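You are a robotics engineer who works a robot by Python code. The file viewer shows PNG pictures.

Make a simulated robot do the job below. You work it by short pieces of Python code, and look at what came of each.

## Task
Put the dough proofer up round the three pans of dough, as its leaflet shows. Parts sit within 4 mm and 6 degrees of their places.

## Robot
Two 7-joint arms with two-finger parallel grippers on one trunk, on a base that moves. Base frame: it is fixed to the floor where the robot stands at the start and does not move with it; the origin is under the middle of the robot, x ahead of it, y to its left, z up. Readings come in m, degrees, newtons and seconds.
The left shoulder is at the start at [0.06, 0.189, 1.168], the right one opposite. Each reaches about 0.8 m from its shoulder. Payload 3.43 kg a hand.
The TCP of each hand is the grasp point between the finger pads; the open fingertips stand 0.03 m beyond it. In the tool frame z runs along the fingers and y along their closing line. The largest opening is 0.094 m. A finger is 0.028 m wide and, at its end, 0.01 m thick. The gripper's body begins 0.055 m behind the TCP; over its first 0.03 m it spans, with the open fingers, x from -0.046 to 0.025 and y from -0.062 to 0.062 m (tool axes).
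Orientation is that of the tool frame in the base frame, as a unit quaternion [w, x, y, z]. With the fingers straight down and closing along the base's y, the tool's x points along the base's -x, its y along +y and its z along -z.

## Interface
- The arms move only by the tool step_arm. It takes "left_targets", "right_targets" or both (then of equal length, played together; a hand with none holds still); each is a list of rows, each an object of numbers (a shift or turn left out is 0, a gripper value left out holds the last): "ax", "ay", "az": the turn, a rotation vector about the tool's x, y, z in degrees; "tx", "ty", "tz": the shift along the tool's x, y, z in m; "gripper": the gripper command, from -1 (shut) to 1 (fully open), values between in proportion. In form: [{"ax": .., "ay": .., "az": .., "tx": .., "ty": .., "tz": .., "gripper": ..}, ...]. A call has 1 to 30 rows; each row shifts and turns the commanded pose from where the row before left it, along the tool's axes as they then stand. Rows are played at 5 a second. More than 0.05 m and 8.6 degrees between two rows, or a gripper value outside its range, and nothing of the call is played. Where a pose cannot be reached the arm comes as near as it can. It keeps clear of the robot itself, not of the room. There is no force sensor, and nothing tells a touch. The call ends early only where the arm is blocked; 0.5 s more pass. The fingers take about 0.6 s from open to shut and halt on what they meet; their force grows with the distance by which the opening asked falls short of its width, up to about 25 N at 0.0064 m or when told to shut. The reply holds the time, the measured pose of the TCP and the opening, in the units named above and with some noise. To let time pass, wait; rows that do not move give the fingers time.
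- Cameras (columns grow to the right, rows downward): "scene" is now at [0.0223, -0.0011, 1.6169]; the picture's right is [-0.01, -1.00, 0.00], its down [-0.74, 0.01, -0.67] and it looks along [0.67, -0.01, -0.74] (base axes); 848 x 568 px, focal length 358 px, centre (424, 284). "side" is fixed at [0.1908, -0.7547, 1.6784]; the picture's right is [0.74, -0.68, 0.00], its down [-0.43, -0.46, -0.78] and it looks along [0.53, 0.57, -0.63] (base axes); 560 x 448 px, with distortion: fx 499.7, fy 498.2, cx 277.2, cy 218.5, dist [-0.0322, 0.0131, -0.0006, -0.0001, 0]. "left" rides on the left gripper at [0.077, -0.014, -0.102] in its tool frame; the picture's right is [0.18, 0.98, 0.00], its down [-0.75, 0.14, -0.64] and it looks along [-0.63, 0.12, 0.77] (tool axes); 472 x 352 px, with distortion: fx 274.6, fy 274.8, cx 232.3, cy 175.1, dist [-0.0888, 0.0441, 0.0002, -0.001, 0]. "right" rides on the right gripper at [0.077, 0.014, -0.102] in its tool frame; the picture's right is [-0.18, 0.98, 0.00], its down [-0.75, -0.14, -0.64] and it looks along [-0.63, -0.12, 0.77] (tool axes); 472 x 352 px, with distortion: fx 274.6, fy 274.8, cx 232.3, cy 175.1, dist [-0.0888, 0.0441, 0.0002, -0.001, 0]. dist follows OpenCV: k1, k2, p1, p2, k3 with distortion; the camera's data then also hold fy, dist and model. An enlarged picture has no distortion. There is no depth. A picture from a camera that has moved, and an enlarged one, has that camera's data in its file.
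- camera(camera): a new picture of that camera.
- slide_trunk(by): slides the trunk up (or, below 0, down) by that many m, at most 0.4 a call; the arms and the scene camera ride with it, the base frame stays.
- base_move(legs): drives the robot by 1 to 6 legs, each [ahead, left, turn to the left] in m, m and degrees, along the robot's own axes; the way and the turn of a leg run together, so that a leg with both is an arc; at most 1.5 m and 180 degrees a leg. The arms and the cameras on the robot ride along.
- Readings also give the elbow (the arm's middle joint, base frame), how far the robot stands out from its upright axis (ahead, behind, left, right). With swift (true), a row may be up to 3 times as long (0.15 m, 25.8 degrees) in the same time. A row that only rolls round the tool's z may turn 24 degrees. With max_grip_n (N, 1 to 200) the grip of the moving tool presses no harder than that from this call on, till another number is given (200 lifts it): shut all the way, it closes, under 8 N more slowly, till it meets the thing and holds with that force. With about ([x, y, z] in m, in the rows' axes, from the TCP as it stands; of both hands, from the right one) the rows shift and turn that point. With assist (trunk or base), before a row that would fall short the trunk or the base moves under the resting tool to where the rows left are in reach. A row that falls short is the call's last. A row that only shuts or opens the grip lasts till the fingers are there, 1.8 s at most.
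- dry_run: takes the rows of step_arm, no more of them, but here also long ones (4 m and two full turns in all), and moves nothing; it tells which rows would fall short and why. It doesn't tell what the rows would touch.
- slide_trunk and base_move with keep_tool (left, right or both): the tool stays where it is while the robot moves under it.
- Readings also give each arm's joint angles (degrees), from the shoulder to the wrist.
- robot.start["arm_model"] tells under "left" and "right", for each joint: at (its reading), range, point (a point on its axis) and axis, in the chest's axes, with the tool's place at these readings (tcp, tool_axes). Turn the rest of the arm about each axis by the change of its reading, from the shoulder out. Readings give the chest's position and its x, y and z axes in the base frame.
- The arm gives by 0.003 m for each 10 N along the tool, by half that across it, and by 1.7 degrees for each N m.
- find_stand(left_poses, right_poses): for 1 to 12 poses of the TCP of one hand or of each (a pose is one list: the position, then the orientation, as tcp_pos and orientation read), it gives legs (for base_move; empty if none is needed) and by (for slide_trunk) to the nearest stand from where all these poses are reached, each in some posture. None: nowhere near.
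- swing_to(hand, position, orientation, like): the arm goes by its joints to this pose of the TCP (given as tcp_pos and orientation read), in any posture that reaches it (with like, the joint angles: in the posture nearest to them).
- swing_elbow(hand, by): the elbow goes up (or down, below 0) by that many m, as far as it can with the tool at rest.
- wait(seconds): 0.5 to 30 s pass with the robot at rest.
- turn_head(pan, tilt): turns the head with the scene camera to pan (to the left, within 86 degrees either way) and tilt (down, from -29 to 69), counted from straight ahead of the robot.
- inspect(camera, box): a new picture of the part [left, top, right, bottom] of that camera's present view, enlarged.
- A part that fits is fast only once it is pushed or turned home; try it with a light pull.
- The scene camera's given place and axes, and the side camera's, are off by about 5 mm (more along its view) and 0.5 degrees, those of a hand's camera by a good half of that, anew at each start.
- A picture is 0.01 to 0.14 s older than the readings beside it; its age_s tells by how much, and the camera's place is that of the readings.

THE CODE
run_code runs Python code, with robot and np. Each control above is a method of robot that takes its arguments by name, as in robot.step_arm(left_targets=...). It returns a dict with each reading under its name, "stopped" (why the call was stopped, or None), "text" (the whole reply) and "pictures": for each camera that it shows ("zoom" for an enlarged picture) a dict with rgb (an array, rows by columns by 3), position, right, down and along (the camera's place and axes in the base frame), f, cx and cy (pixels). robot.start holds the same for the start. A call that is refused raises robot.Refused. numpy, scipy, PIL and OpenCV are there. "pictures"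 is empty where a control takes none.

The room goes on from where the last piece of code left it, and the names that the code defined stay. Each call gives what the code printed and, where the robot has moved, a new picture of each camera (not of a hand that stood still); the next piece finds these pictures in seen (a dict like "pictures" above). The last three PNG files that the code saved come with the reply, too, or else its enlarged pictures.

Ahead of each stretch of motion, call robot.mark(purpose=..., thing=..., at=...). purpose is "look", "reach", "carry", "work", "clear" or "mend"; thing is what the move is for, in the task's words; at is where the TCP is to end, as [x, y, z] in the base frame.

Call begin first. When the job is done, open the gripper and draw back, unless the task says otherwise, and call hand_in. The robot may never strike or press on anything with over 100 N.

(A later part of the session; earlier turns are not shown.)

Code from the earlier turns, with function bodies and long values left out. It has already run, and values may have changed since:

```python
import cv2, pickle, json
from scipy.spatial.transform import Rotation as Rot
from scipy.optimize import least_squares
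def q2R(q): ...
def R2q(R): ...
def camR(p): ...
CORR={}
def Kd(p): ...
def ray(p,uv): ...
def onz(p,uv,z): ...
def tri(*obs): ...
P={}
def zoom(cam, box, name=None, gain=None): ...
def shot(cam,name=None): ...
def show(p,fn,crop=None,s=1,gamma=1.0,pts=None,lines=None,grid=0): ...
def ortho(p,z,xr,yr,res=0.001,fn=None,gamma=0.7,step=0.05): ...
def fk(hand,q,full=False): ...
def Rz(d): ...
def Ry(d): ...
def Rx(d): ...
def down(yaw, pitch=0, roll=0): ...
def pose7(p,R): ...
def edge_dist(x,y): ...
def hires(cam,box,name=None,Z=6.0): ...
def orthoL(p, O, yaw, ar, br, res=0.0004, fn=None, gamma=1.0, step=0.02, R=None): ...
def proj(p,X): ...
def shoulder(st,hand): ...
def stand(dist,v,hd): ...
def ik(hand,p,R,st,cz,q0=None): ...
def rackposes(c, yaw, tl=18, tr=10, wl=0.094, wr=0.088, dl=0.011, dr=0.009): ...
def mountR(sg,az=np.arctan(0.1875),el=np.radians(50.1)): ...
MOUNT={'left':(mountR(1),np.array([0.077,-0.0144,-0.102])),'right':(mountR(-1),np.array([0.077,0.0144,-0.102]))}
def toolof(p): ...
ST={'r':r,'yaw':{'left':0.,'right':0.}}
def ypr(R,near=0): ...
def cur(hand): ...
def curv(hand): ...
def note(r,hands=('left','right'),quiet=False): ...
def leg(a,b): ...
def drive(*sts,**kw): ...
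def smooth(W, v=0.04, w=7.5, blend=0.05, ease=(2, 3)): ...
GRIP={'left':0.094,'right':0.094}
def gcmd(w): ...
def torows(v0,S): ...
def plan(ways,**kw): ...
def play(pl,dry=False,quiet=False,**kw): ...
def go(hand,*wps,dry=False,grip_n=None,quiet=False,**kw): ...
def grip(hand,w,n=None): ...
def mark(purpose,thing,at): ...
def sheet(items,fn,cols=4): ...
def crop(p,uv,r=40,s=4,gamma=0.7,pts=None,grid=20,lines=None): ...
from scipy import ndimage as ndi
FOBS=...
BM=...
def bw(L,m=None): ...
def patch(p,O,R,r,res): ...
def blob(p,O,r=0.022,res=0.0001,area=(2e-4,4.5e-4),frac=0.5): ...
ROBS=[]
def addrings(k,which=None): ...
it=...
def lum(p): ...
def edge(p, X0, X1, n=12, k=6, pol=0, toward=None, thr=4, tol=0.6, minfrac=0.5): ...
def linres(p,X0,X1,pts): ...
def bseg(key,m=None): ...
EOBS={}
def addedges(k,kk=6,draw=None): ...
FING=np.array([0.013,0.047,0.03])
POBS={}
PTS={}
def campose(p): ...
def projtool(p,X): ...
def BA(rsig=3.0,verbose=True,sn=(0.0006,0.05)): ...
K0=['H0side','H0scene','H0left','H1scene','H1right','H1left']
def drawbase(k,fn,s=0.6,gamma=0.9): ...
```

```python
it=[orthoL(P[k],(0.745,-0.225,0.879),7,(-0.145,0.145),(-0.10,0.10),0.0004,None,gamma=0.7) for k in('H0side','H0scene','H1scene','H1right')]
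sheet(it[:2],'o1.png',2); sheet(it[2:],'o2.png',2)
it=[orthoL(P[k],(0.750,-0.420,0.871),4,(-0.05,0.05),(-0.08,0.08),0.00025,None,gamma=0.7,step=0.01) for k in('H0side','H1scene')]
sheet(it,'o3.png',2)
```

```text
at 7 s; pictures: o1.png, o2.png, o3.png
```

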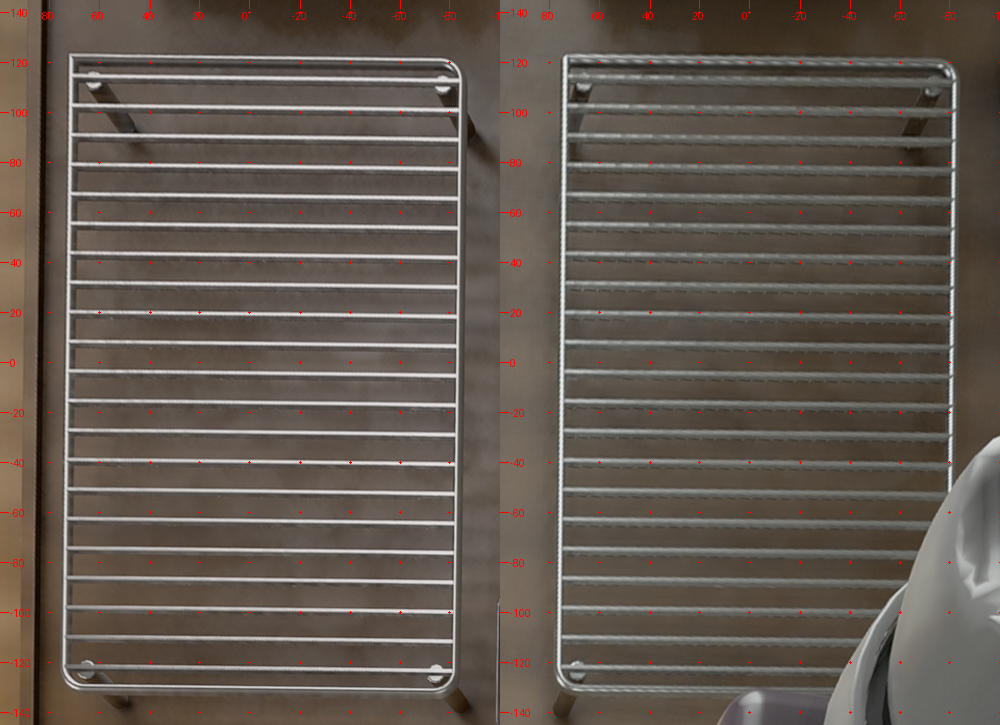

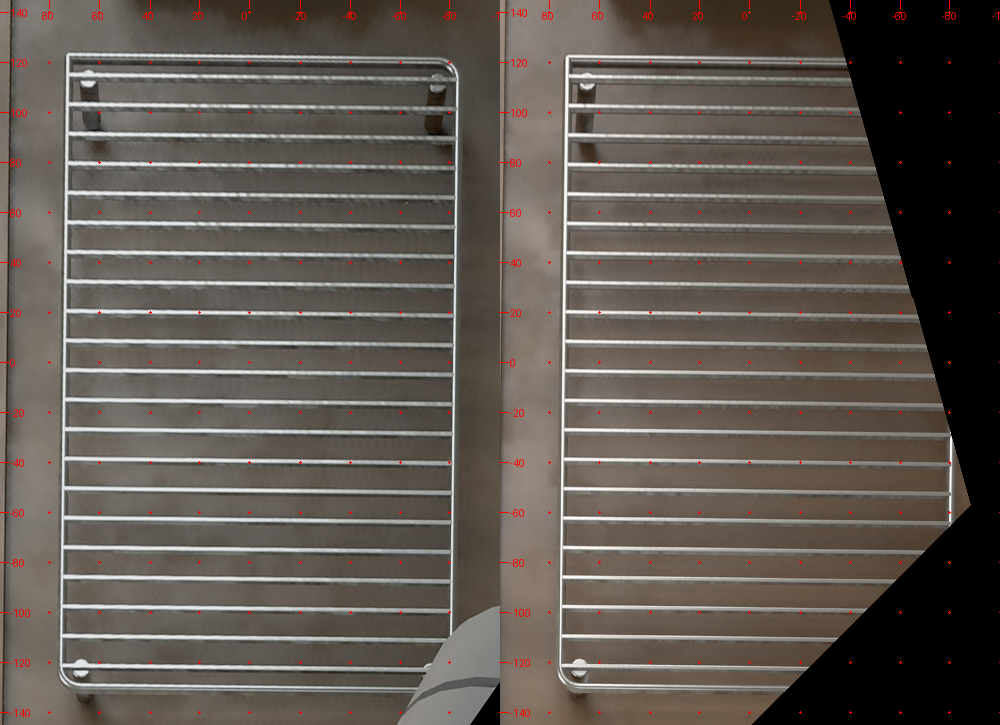

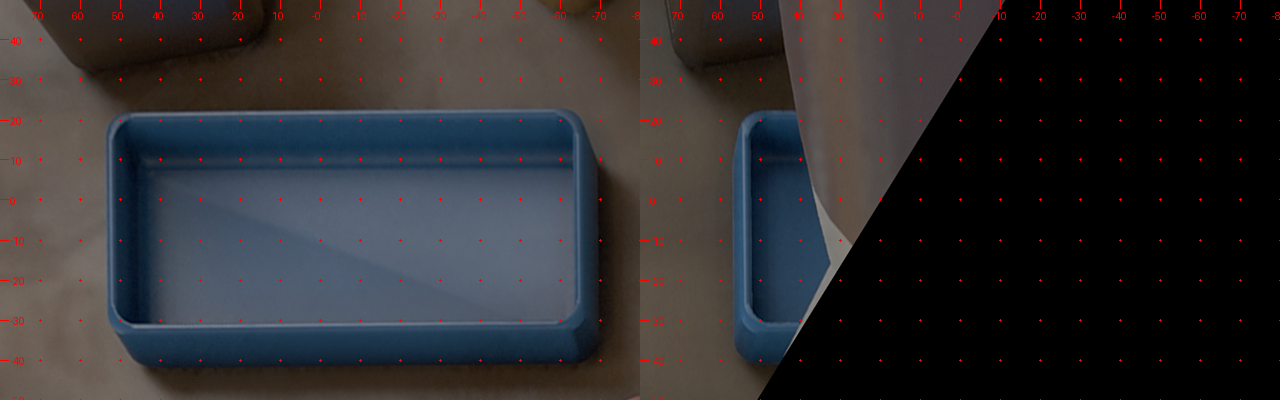

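```python
orthoL(P['H0side'],(0.8,-0.33,0.903),0,(-0.24,0.24),(-0.22,0.26),0.0005,'o1.png',gamma=0.7)
it=[orthoL(P[k],(0.95,-0.20,0.903),0,(-0.06,0.06),(-0.09,0.09),0.0003,None,gamma=0.7,step=0.01) for k in('H0side','H0scene','H1scene','H1right')]
sheet(it,'o2.png',2)
it=[orthoL(P[k],bw([0,0,0.003]),BM['yaw'],(-0.04,0.04),(-0.07,0.07),0.00012,None,step=0.01) for k in('H0left','H1right')]
sheet(it,'o3.png',1)
```

```text
at 7 s; pictures: o1.png, o2.png, o3.png
```

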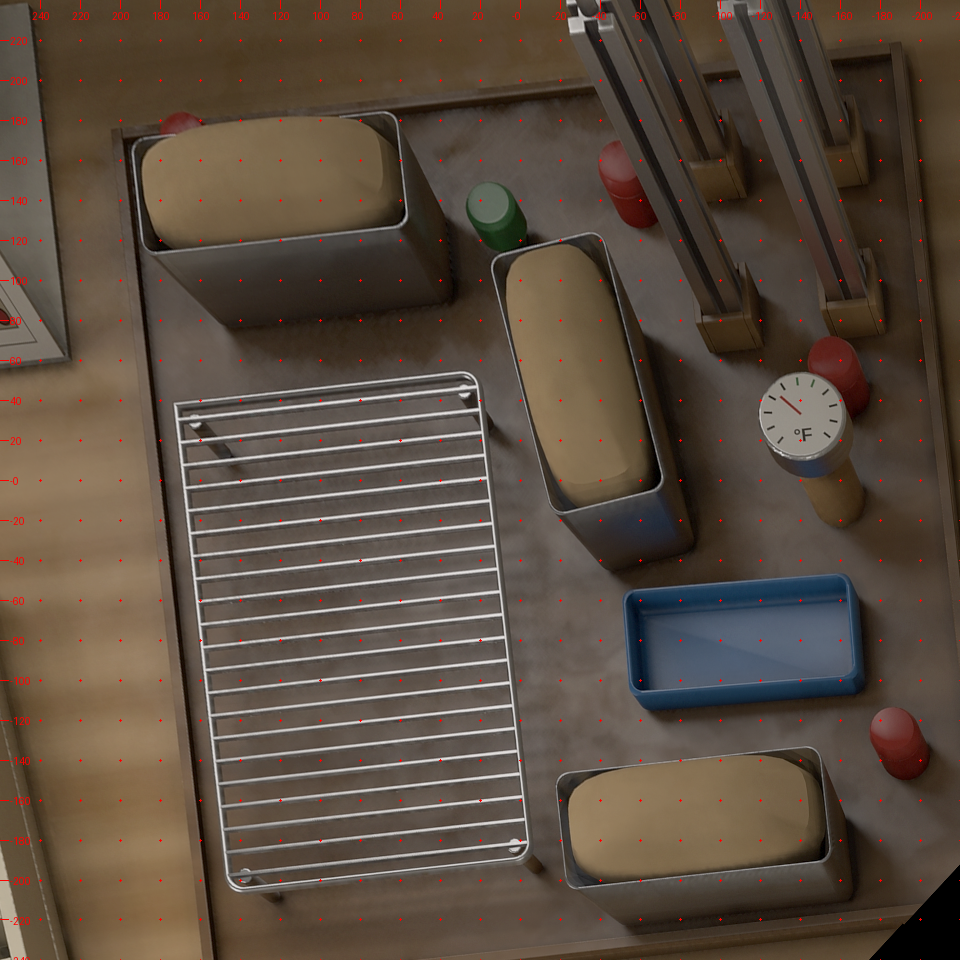

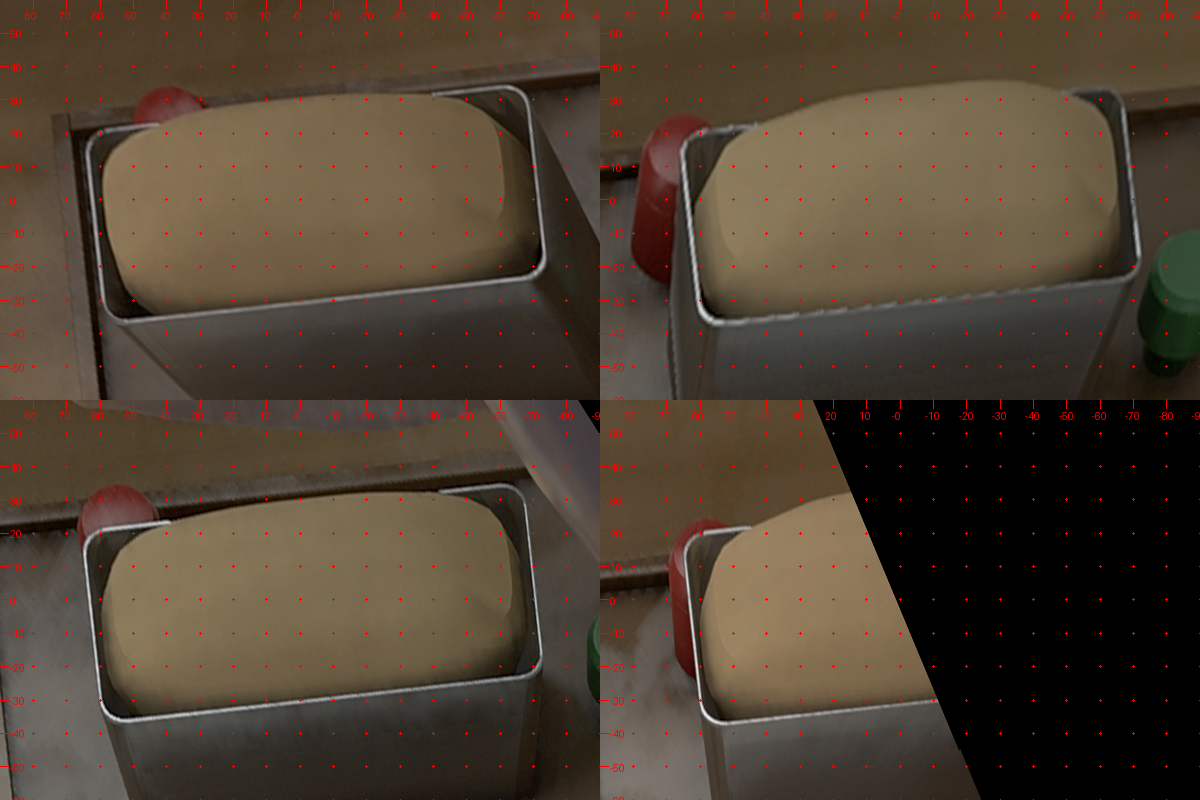

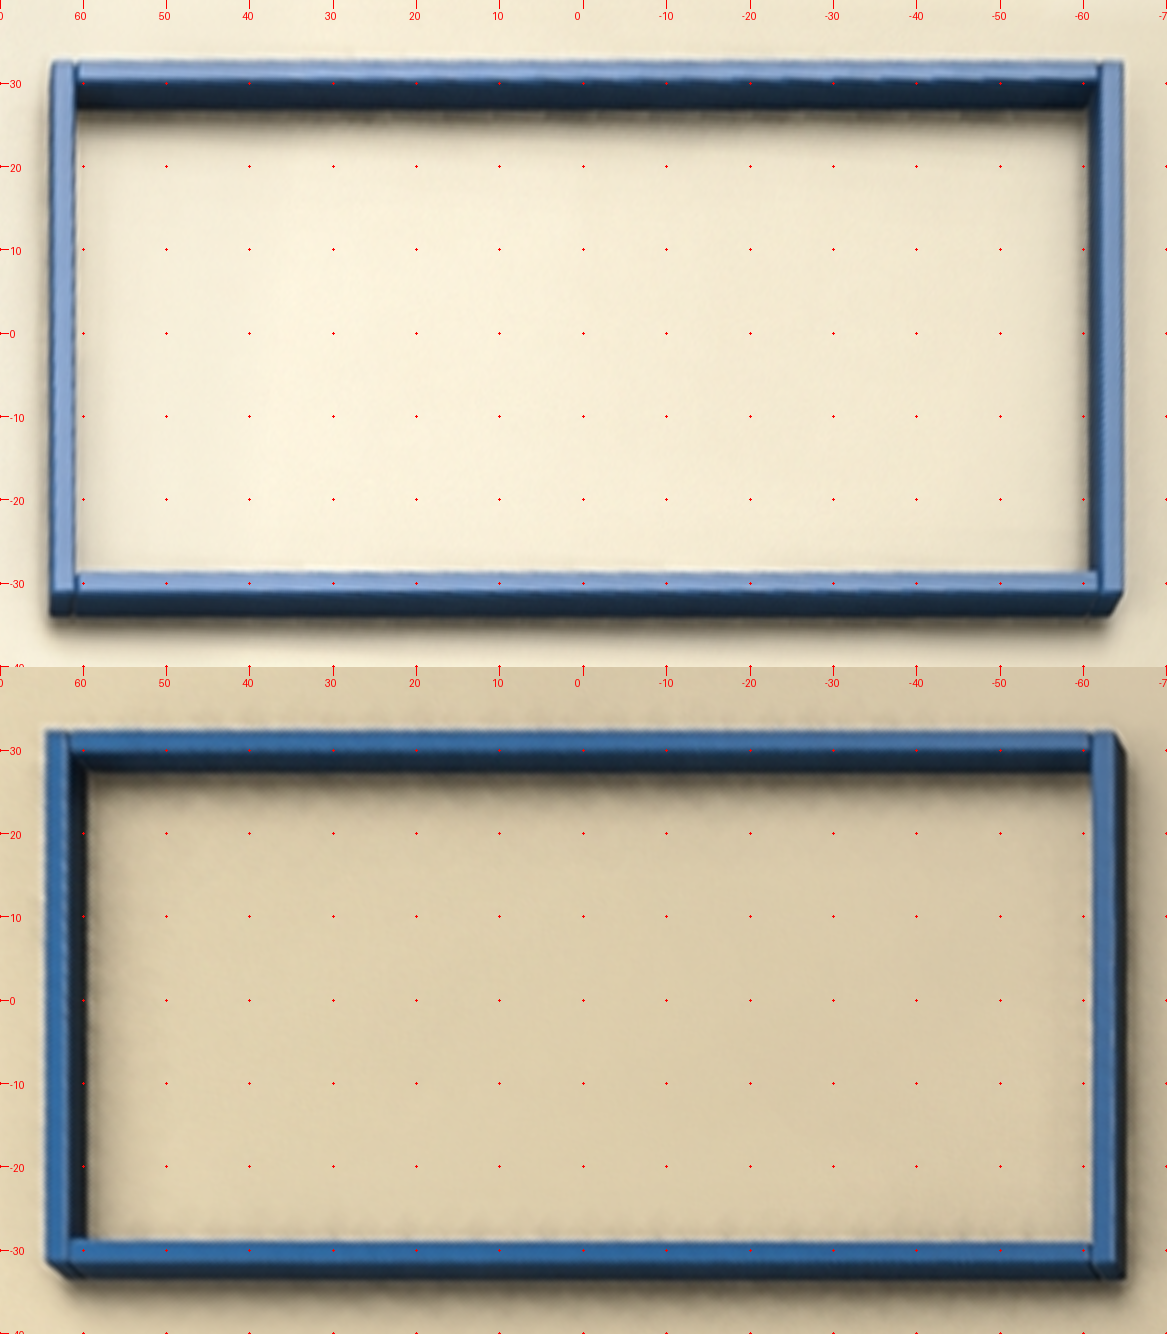

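```python
CMD={}
def meas(h,r=None):
    r=r or ST['r']; t,R=cur(h); t2=np.array(r[h+'_tcp_pos']); R2=q2R(r[h+'_orientation'])
    y=CMD[h][3] if h in CMD else ST['yaw'][h]
    return np.r_[t,ypr(R,y)],np.r_[t2,ypr(R2,y)]
for h in('left','right'):
    a,b=meas(h); CMD[h]=np.r_[(a[:3]+b[:3])/2,62.76,0,0]; print(a,b)
RES=[]
def note(r,hands=('left','right'),quiet=False):
    ST['r']=r
    for h in hands:
        a,b=meas(h,r); RES.append((h,r['time'],CMD[h].copy(),a,b)); k=np.r_[[1000]*3,[1]*3]
        if not quiet: print(h,'cmd',CMD[h][:3],CMD[h][3:].round(2),'w',r[h+'_width'],'\n    cam-cmd',((a-CMD[h])*k).round(2),' rd-cmd',((b-CMD[h])*k).round(2),'\n    q',r[h+'_joint angles'])
    if not quiet: print(' t',r['time'],'robot',r['robot x, y, heading'],'chest z',r['chest position'][2],'stopped',r['stopped'])
    if r['stopped']: print(r['text'])
def curv(h): return CMD[h].copy()
def play(pl,dry=False,quiet=False,**kw):
    rows={h:torows(*pl[h]) for h in pl}; n=len(next(iter(rows.values())))
    if dry:
        if n>30:
            idx=np.unique(np.round(np.linspace(0,n-1,30)).astype(int)); rows={h:torows(pl[h][0],pl[h][1][idx]) for h in pl}
        r=robot.dry_run(**{h+'_targets':rows[h] for h in rows}); print(n,'rows; dry:',r['text']); return r
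    for i in range(0,n,30):
        r=robot.step_arm(**{h+'_targets':rows[h][i:i+30] for h in rows},**kw)
        if r['stopped']: break
    for h in pl: CMD[h]=pl[h][1][-1][:6].copy(); GRIP[h]=pl[h][1][-1][6]
    if not quiet: print(n,'rows')
    note(r,list(pl),quiet)
    if r['stopped']: raise RuntimeError('stopped: '+str(r['stopped']))
    return r
WT=np.array([0.7449,-0.4266]); 
way=[(0.66,-0.22,1.10,78),(WT[0],WT[1],1.0,94.2,0,0,0.075),(WT[0],WT[1],0.955)]
r=go('right',*way,dry=True,blend=[0.15,0.05])
print(r.keys())
```

```text
[ 0.2309  0.1096  1.2039 62.7195 -0.0495 -0.1247] [ 0.2306  0.1095  1.2028 62.7722 -0.1574 -0.0381]
[ 0.4818 -0.1069  1.1895 62.7315 -0.0064 -0.0663] [ 0.4817 -0.1052  1.191  62.7722 -0.1574 -0.0381]
16 rows; dry: every row is in reach
dict_keys(['stopped', 'text', 'every row is in reach', 'pictures'])
at 7 s; pictures: scene, side
```

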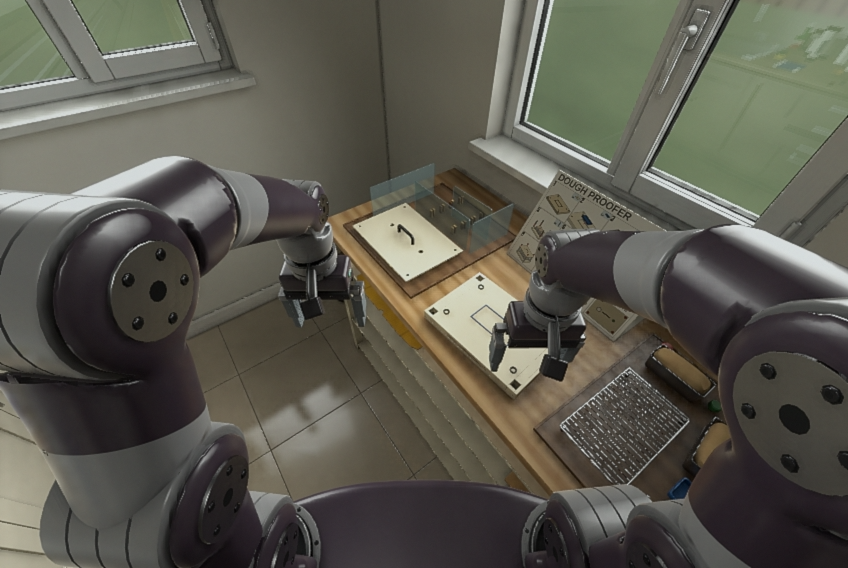

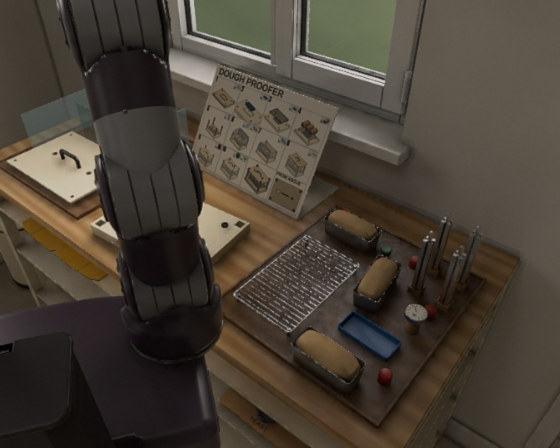

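```python
mark('reach','water tray',(WT[0],WT[1],0.892))
go('right',*way,blend=[0.15,0.05])
hires('right',[0,0,472,230],'H2right'); hires('scene',[415,265,570,405],'H2scene')
show(P['H2right'],'o1.png',s=0.45,gamma=0.8,grid=200)
it=[orthoL(P[k],(WT[0],WT[1],0.8715),4.2,(-0.045,0.045),(-0.075,0.075),0.00015,None,gamma=0.7,step=0.01) for k in('H0side','H2right')]
sheet(it,'o2.png',1)
```

```text
16 rows
right cmd [ 0.7449 -0.4266  0.955 ] [94.2  0.   0. ] w 0.0748 
    cam-cmd [-0.42 -0.67  0.13  0.05  0.15 -0.14]  rd-cmd [ 0.7  -0.3   0.8   0.01  0.08  0.08] 
    q [77.4, 36.0, 24.8, 100.9, 0.3, 18.3, -109.1]
 t 10.8 robot [0.1905, -0.3011, 63.3] chest z 1.2311 stopped None
at 11 s; pictures: scene, right, side, o1.png, o2.png
```

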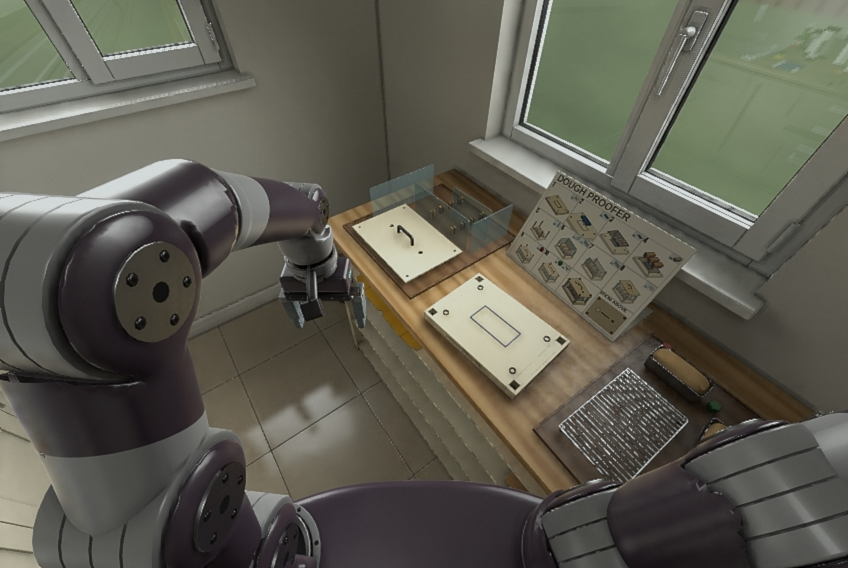

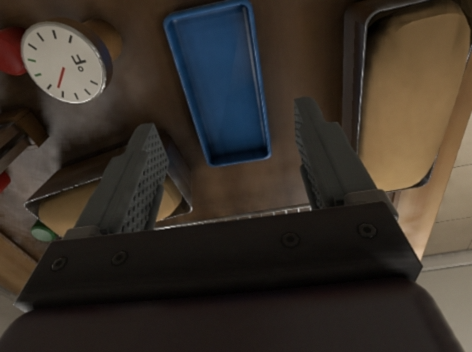

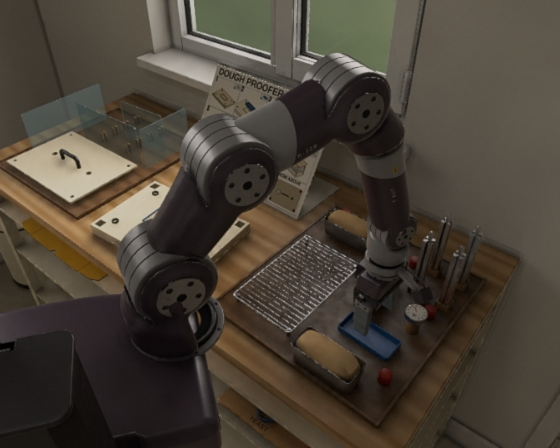

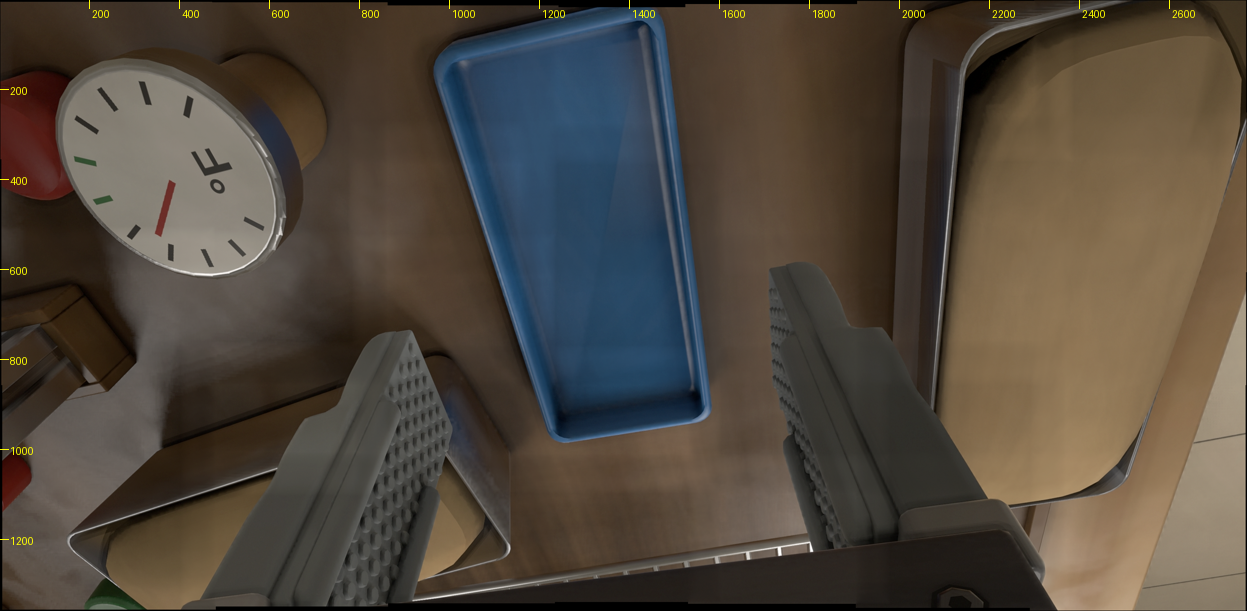

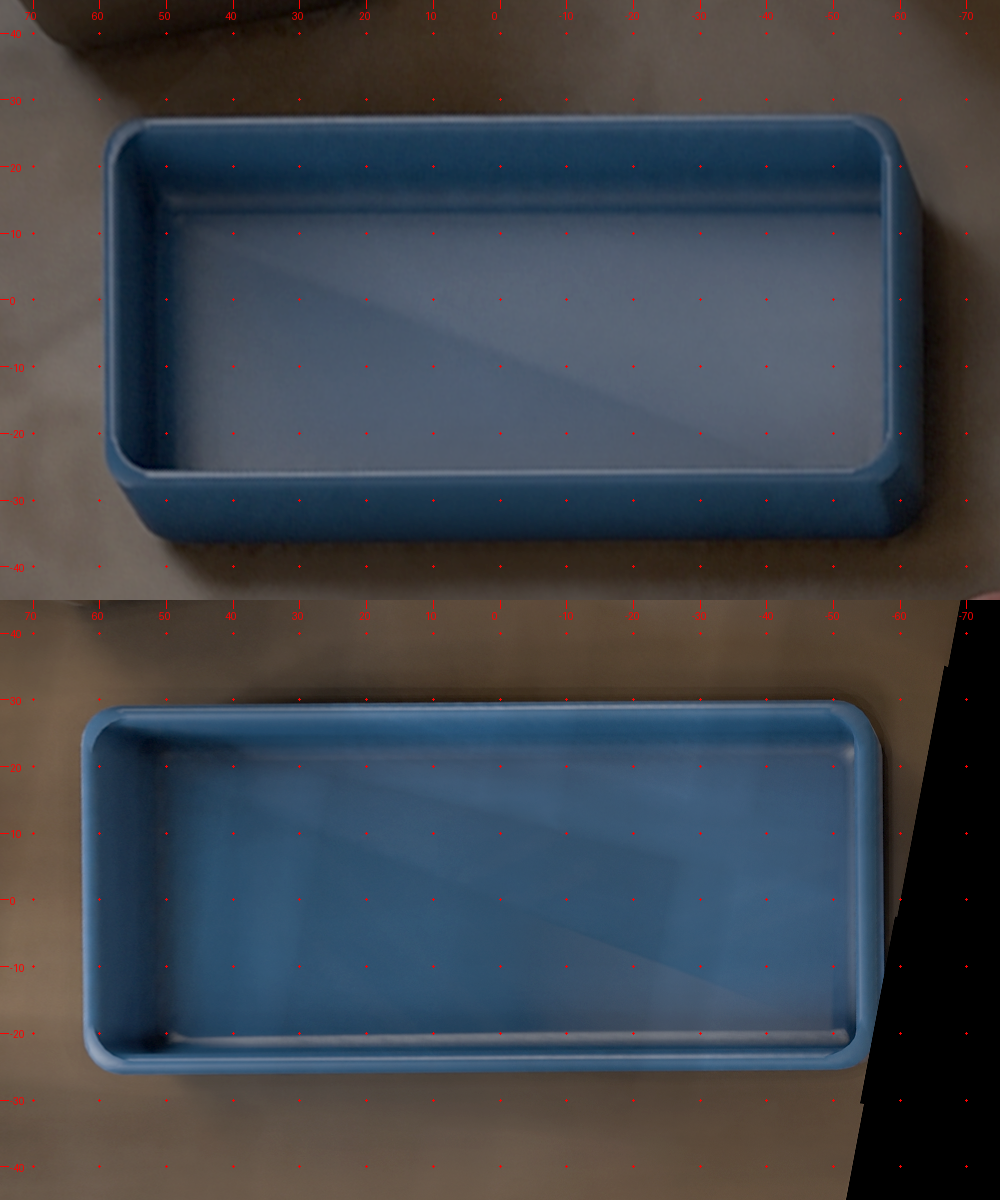

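```python
WT=np.array([0.7466,-0.4245])
mark('reach','water tray',(WT[0],WT[1],0.8925))
go('right',(WT[0],WT[1],0.93,94.5),(WT[0],WT[1],0.8925),v=0.02,blend=0.01)
grip('right',0,n=14)
hires('right',[120,0,350,230],'H3right')
show(P['H3right'],'o1.png',s=0.7,gamma=0.7,grid=200)
```

```text
6 rows
right cmd [ 0.7466 -0.4245  0.8925] [94.5  0.   0. ] w 0.0747 
    cam-cmd [ 0.87  0.57  8.31  0.15 -0.11  1.05]  rd-cmd [ 0.4   0.5   8.5   0.12 -0.12  1.14] 
    q [76.6, 47.7, 21.8, 97.1, -1.8, 14.5, -106.7]
 t 12.7 robot [0.1905, -0.3011, 63.3] chest z 1.232 stopped None
right cmd [ 0.7466 -0.4245  0.8925] [94.5  0.   0. ] w 0.0515 
    cam-cmd [-2.19  0.37  7.58 -0.01 -0.25  1.21]  rd-cmd [-2.2   0.    9.2   0.12 -0.11  1.3 ] 
    q [76.7, 47.6, 21.8, 97.3, -2.0, 14.4, -106.5]
 t 14.3 robot [0.1905, -0.3011, 63.3] chest z 1.2311 stopped None
at 14 s; pictures: scene, right, side, o1.png
```

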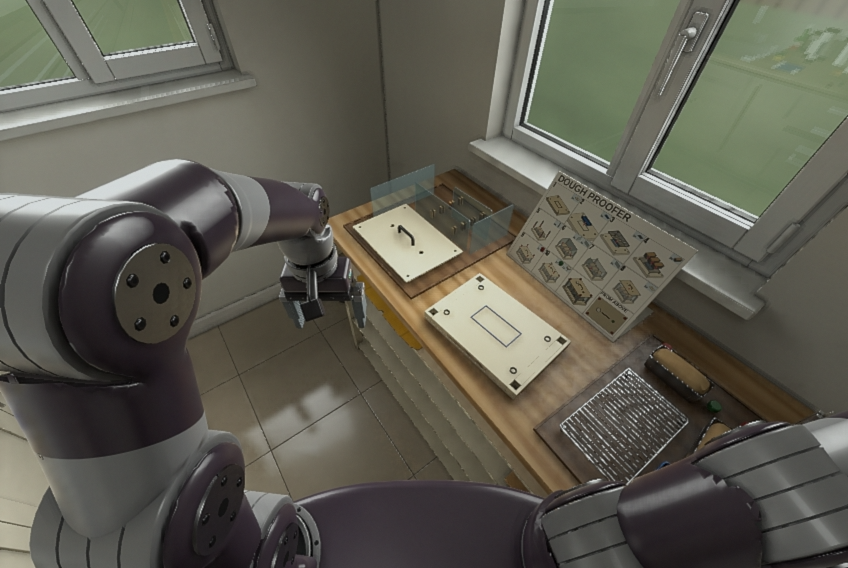

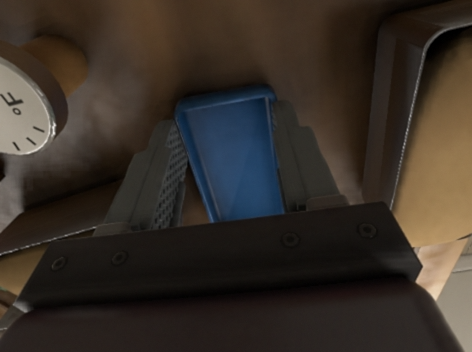

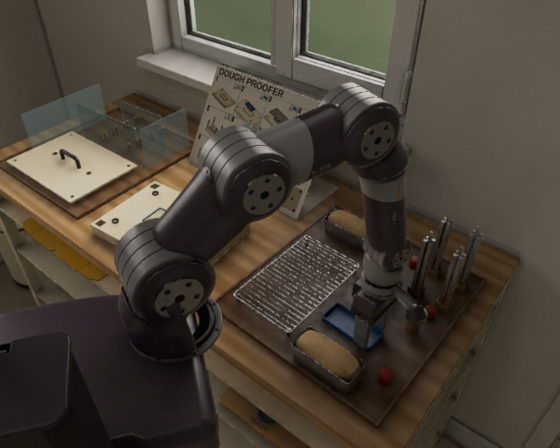

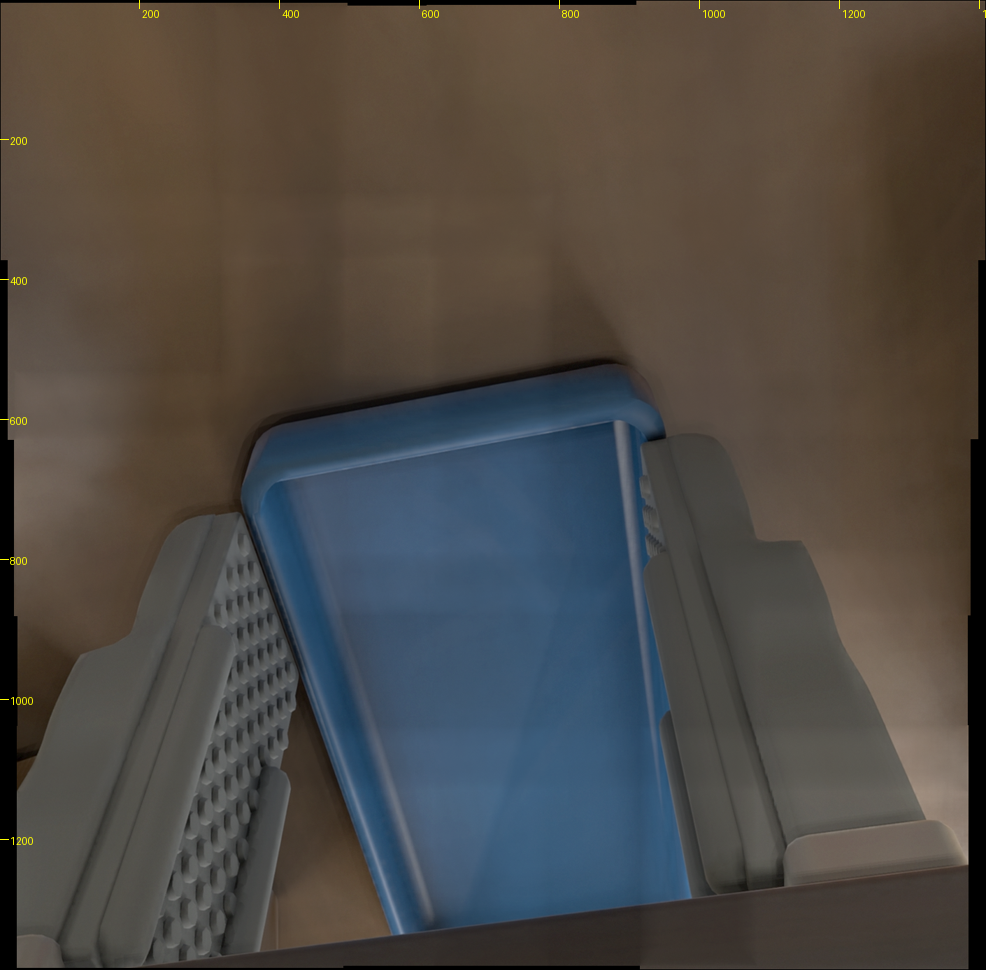

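```python
p=hires('side',[310,270,430,370],'H3side'); t,R=cur('right')
tips=[t+R@np.array([sx*0.0134,sy*0.0257,0.03]) for sx in(-1,1) for sy in(-1,1)]
show(p,'o1.png',s=1.7,gamma=0.6,pts=proj(p,tips))
hires('right',[0,0,472,230],'H3right'); show(P['H3right'],'o2.png',s=0.45,gamma=0.7,pts=proj(P['H3right'],tips))
it=[orthoL(P[k],(WT[0],WT[1],0.8715),4.2,(-0.06,0.06),(-0.075,0.125),0.0002,None,gamma=0.7,step=0.01) for k in('H3side','H3right')]
sheet(it,'o3.png',1); print(ST['r']['text'])
```

```text
time: 14.3
left_tcp_pos: [0.2314, 0.1092, 1.2038]
left_orientation: [0.001, -0.521, 0.854, -0.001]
left_width: 0.0942
left_joint angles: [-6.3, 5.6, 7.1, 112.4, 0.0, 54.8, 6.3]
left_elbow: [0.0979, -0.0921, 1.5351]
right_tcp_pos: [0.7444, -0.4245, 0.9017]
right_orientation: [0.009, 0.735, -0.678, -0.007]
right_width: 0.0515
right_joint angles: [76.7, 47.6, 21.8, 97.3, -2.0, 14.4, -106.5]
right_elbow: [0.6576, -0.4013, 1.3616]
right joints allow a turn about the tool's z of: [280.0, -60.0]
trunk travel left (down, up): [-0.8, 0.19]
robot x, y, heading: [0.1905, -0.3011, 63.3]
stands out: [0.429, 0.257, 0.263, 0.604]
chest position: [0.191, -0.3019, 1.2311]
chest axes: [[0.4567, 0.8896, 0.0002], [-0.8896, 0.4567, -0.0012], [-0.0012, 0.0004, 1.0]]
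head pan, tilt: [-0.7, 48.0]
at 14 s; pictures: o1.png, o2.png, o3.png
```

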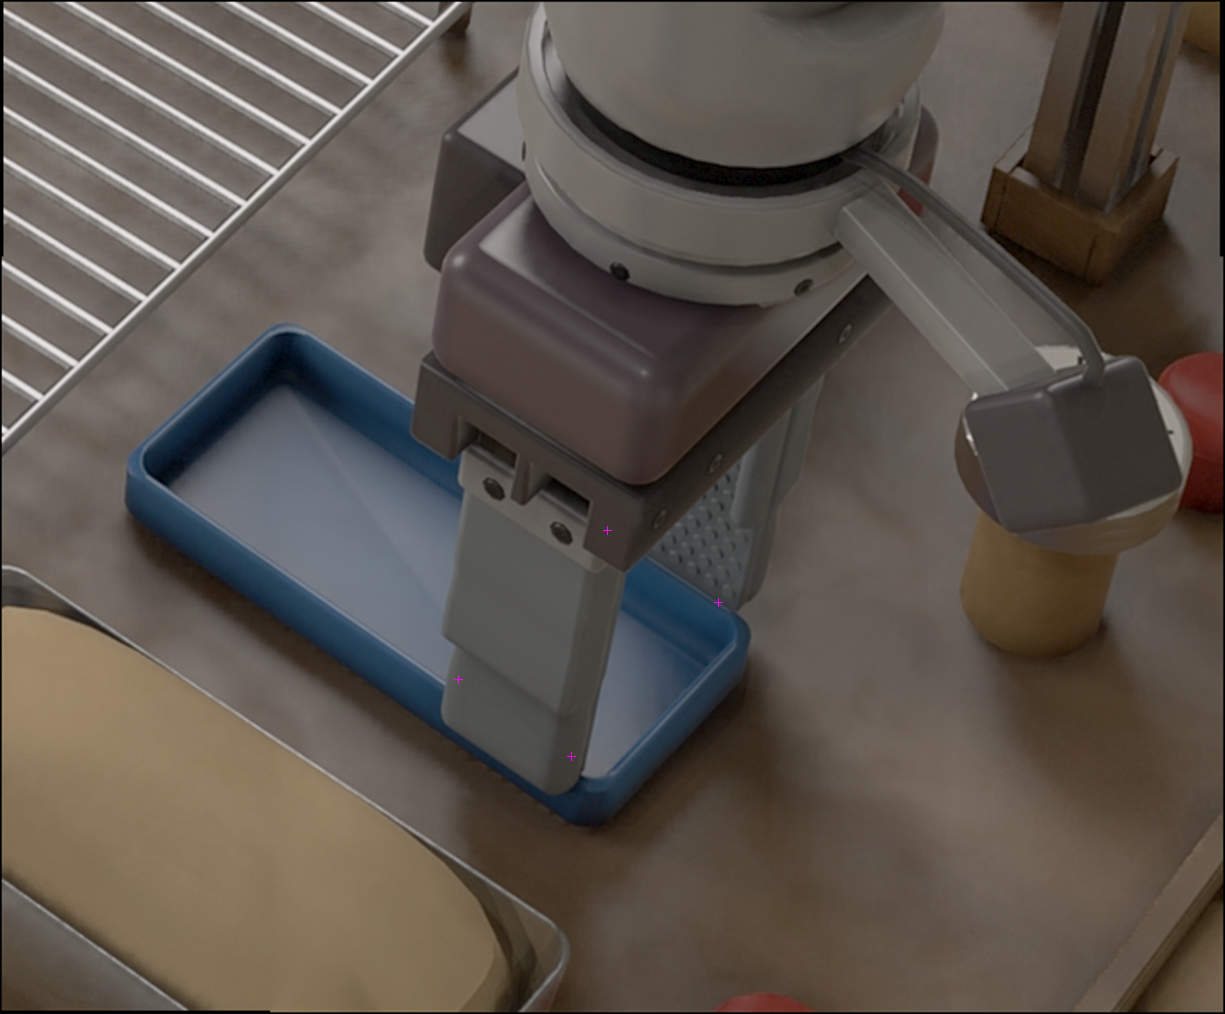

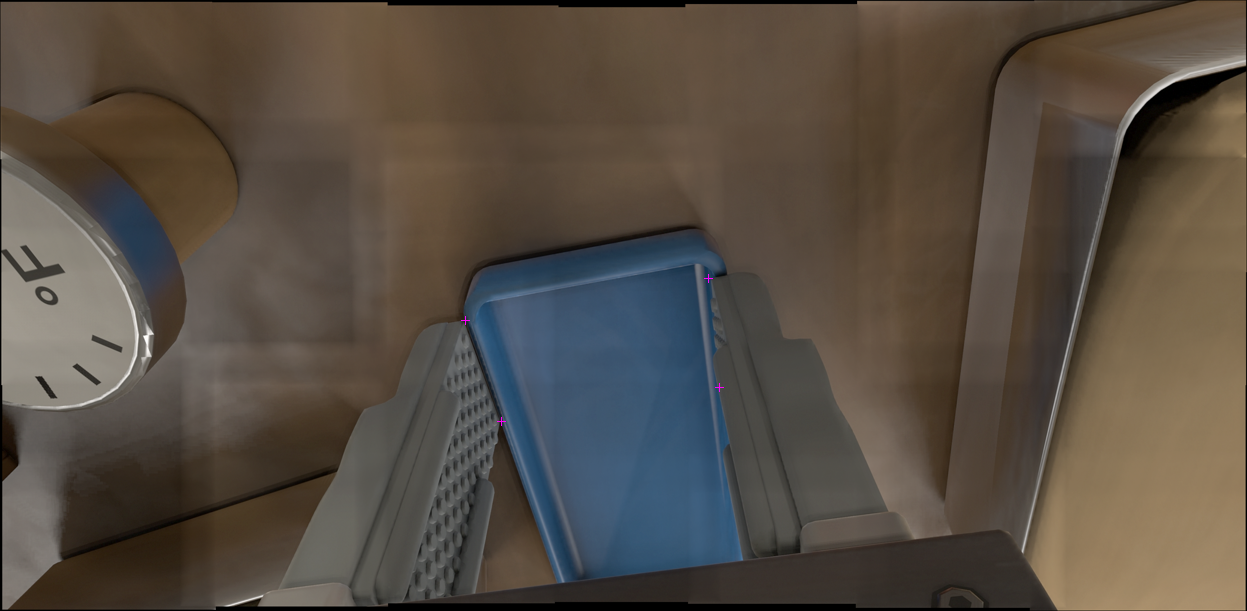

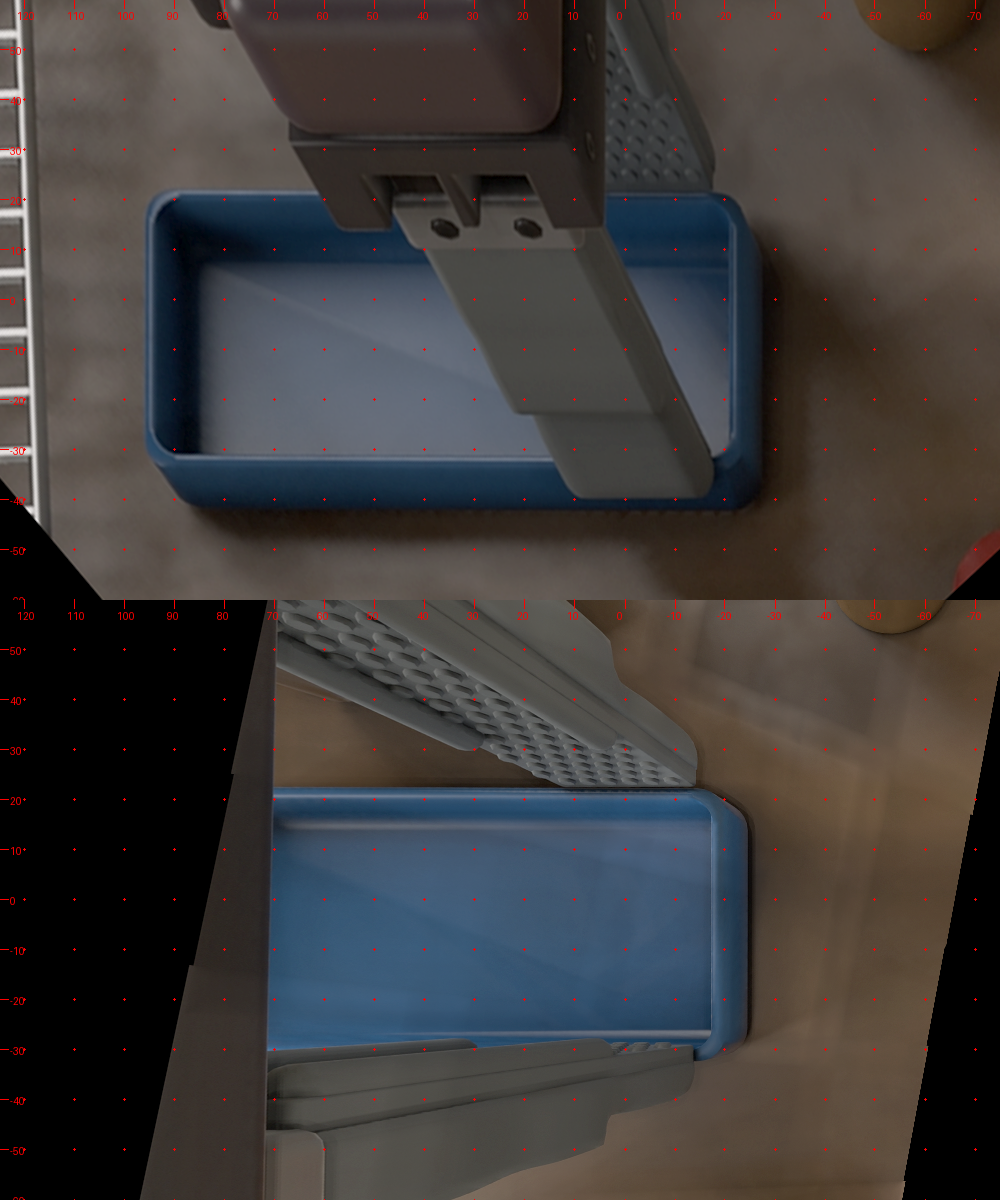

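```python
hires('scene',[640,380,790,480],'H3scene'); hires('side',[280,200,500,400],'H3sideb')
it=[orthoL(P[k],(0.86,-0.36,0.904),0,(-0.11,0.13),(-0.10,0.10),0.0004,None,gamma=0.7) for k in('H1scene','H3scene')]
sheet(it,'o1.png',2)
it=[orthoL(P[k],(0.75,-0.42,0.857),0,(-0.13,0.16),(-0.11,0.10),0.0004,None,gamma=0.7) for k in('H2right','H3right')]
sheet(it,'o2.png',2)
it=[orthoL(P[k],(0.8,-0.40,0.904),0,(-0.22,0.2),(-0.15,0.15),0.0005,None,gamma=0.7) for k in('H0side','H3sideb')]
sheet(it,'o3.png',2)
```

```text
at 14 s; pictures: o1.png, o2.png, o3.png
```

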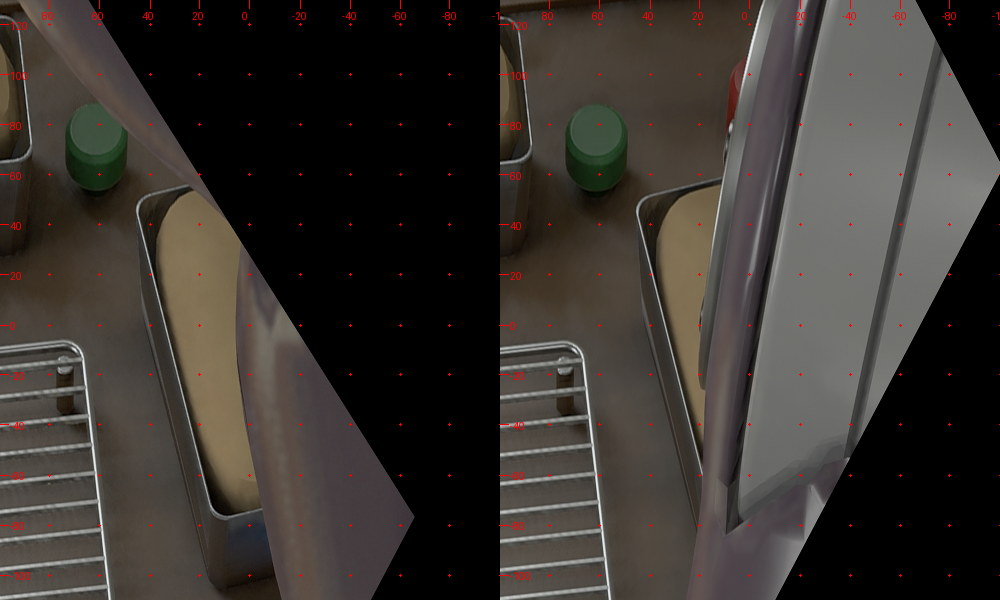

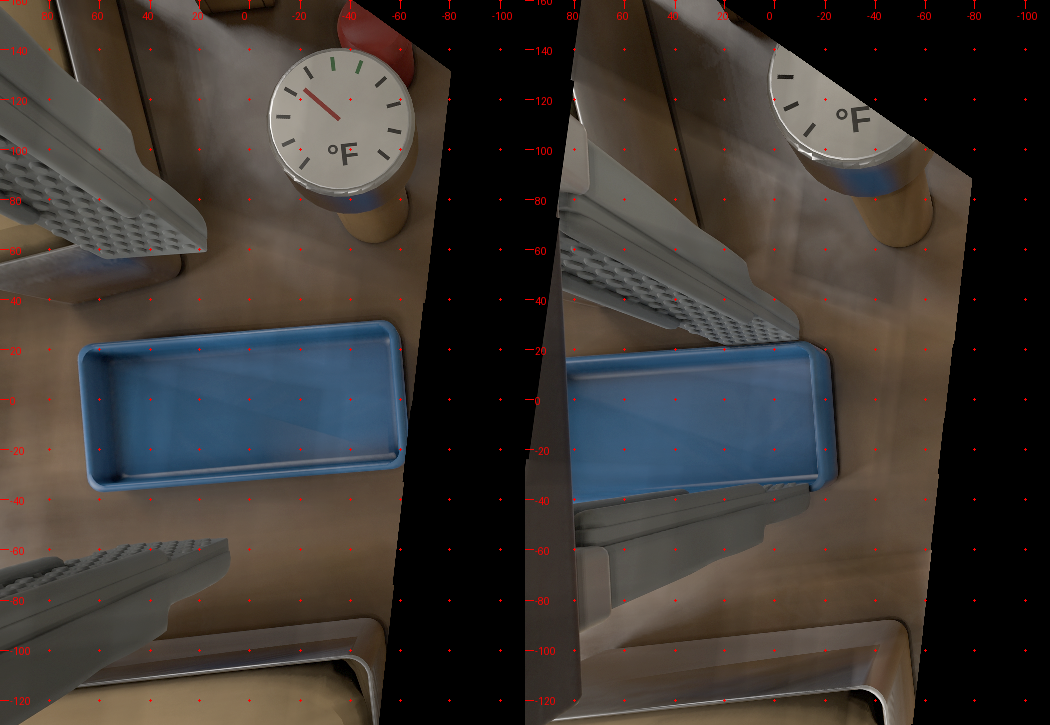

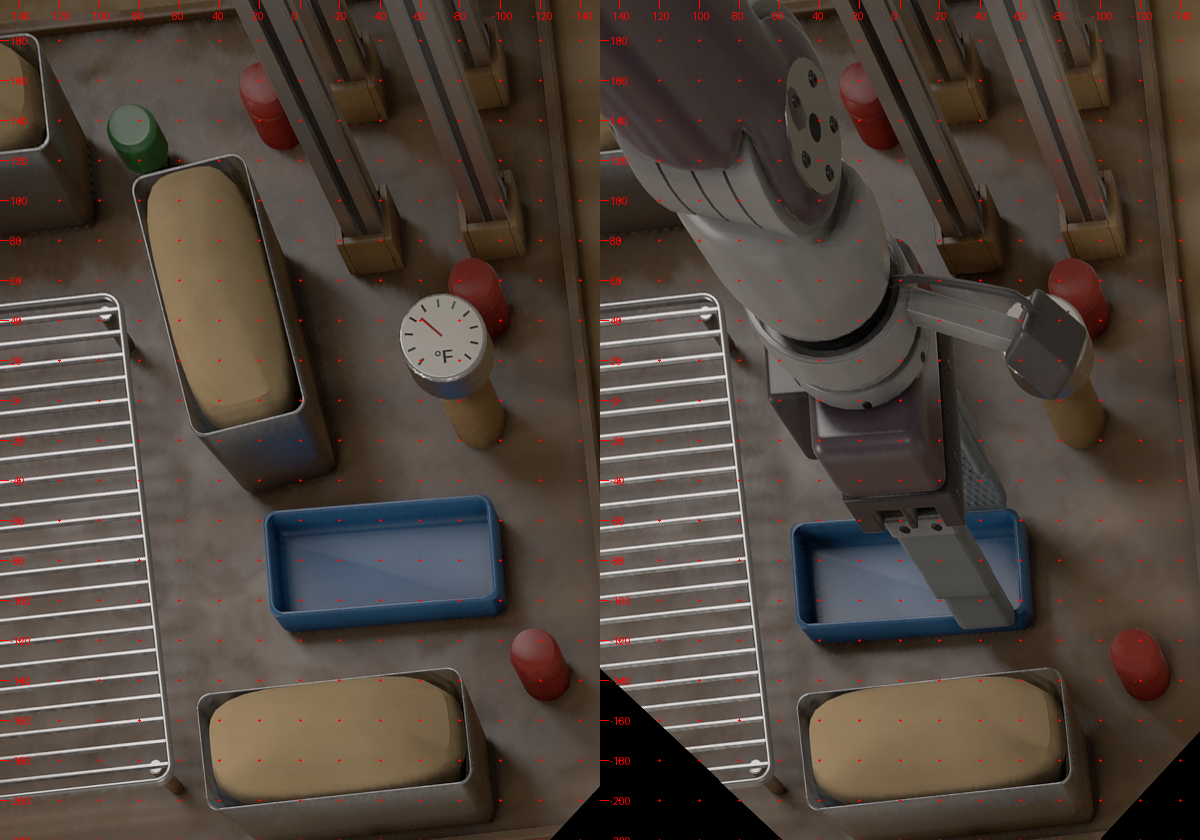

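```python
def raytool(p,uv):
    Rm,tm=MOUNT[p['cam']]; c=CORR.get(p['cam'],np.zeros(6)); t=tm+Rm@c[:3]; R=Rm@Rot.from_rotvec(c[3:]).as_matrix()
    v=R@np.array([(uv[0]-p['cx'])/p['f'],(uv[1]-p['cy'])/p['f'],1]); return t,v/np.linalg.norm(v)
def ontool(p,uv,ax,val):
    t,v=raytool(p,uv); return t+v*(val-t[ax])/v[ax]
for u in [(1601,172),(1710,165),(1750,200),(1800,300),(1890,306),(1940,370),(1965,440),(2170,688),(2230,690),(2330,840)]:
    X=ontool(P['H0right'],u,0,0.013); print(u,'thick',round((X[1]-0.047)*1000,1),'from tip',round((0.03-X[2])*1000,1))
WT=np.array([0.738,-0.3887]); G=WT+Rz(4.4)[:2,:2]@np.array([-0.001,-0.008])
mark('mend','water tray',(G[0],G[1],0.93))
go('right',(None,None,0.925,None,0,0,0.058),(G[0],G[1],0.94,94.4,0,0,0.066),v=0.015,blend=0.012)
hires('right',[100,0,370,230],'H4right')
orthoL(P['H4right'],(WT[0],WT[1],0.8715),4.4,(-0.06,0.07),(-0.075,0.075),0.00015,'o1.png',gamma=0.7,step=0.01)
```

```text
(1601, 172) thick 0.4 from tip -1.0
(1710, 165) thick 9.2 from tip 1.3
(1750, 200) thick 10.4 from tip 8.9
(1800, 300) thick 9.1 from tip 25.8
(1890, 306) thick 14.5 from tip 28.7
(1940, 370) thick 14.6 from tip 37.8
(1965, 440) thick 13.0 from tip 46.1
(2170, 688) thick 13.9 from tip 70.3
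(2230, 690) thick 16.6 from tip 71.0
(2330, 840) thick 15.8 from tip 81.4
7 rows
right cmd [ 0.7376 -0.3968  0.94  ] [94.4  0.   0. ] w 0.065 
    cam-cmd [ 1.36  0.34  1.27  0.07 -0.12 -0.12]  rd-cmd [ 1.48  0.55  0.8   0.06 -0.16  0.01] 
    q [72.9, 38.8, 22.4, 104.7, -0.5, 14.0, -104.1]
 t 16.0 robot [0.1905, -0.3011, 63.3] chest z 1.2305 stopped None
at 16 s; pictures: scene, right, side, o1.png
```

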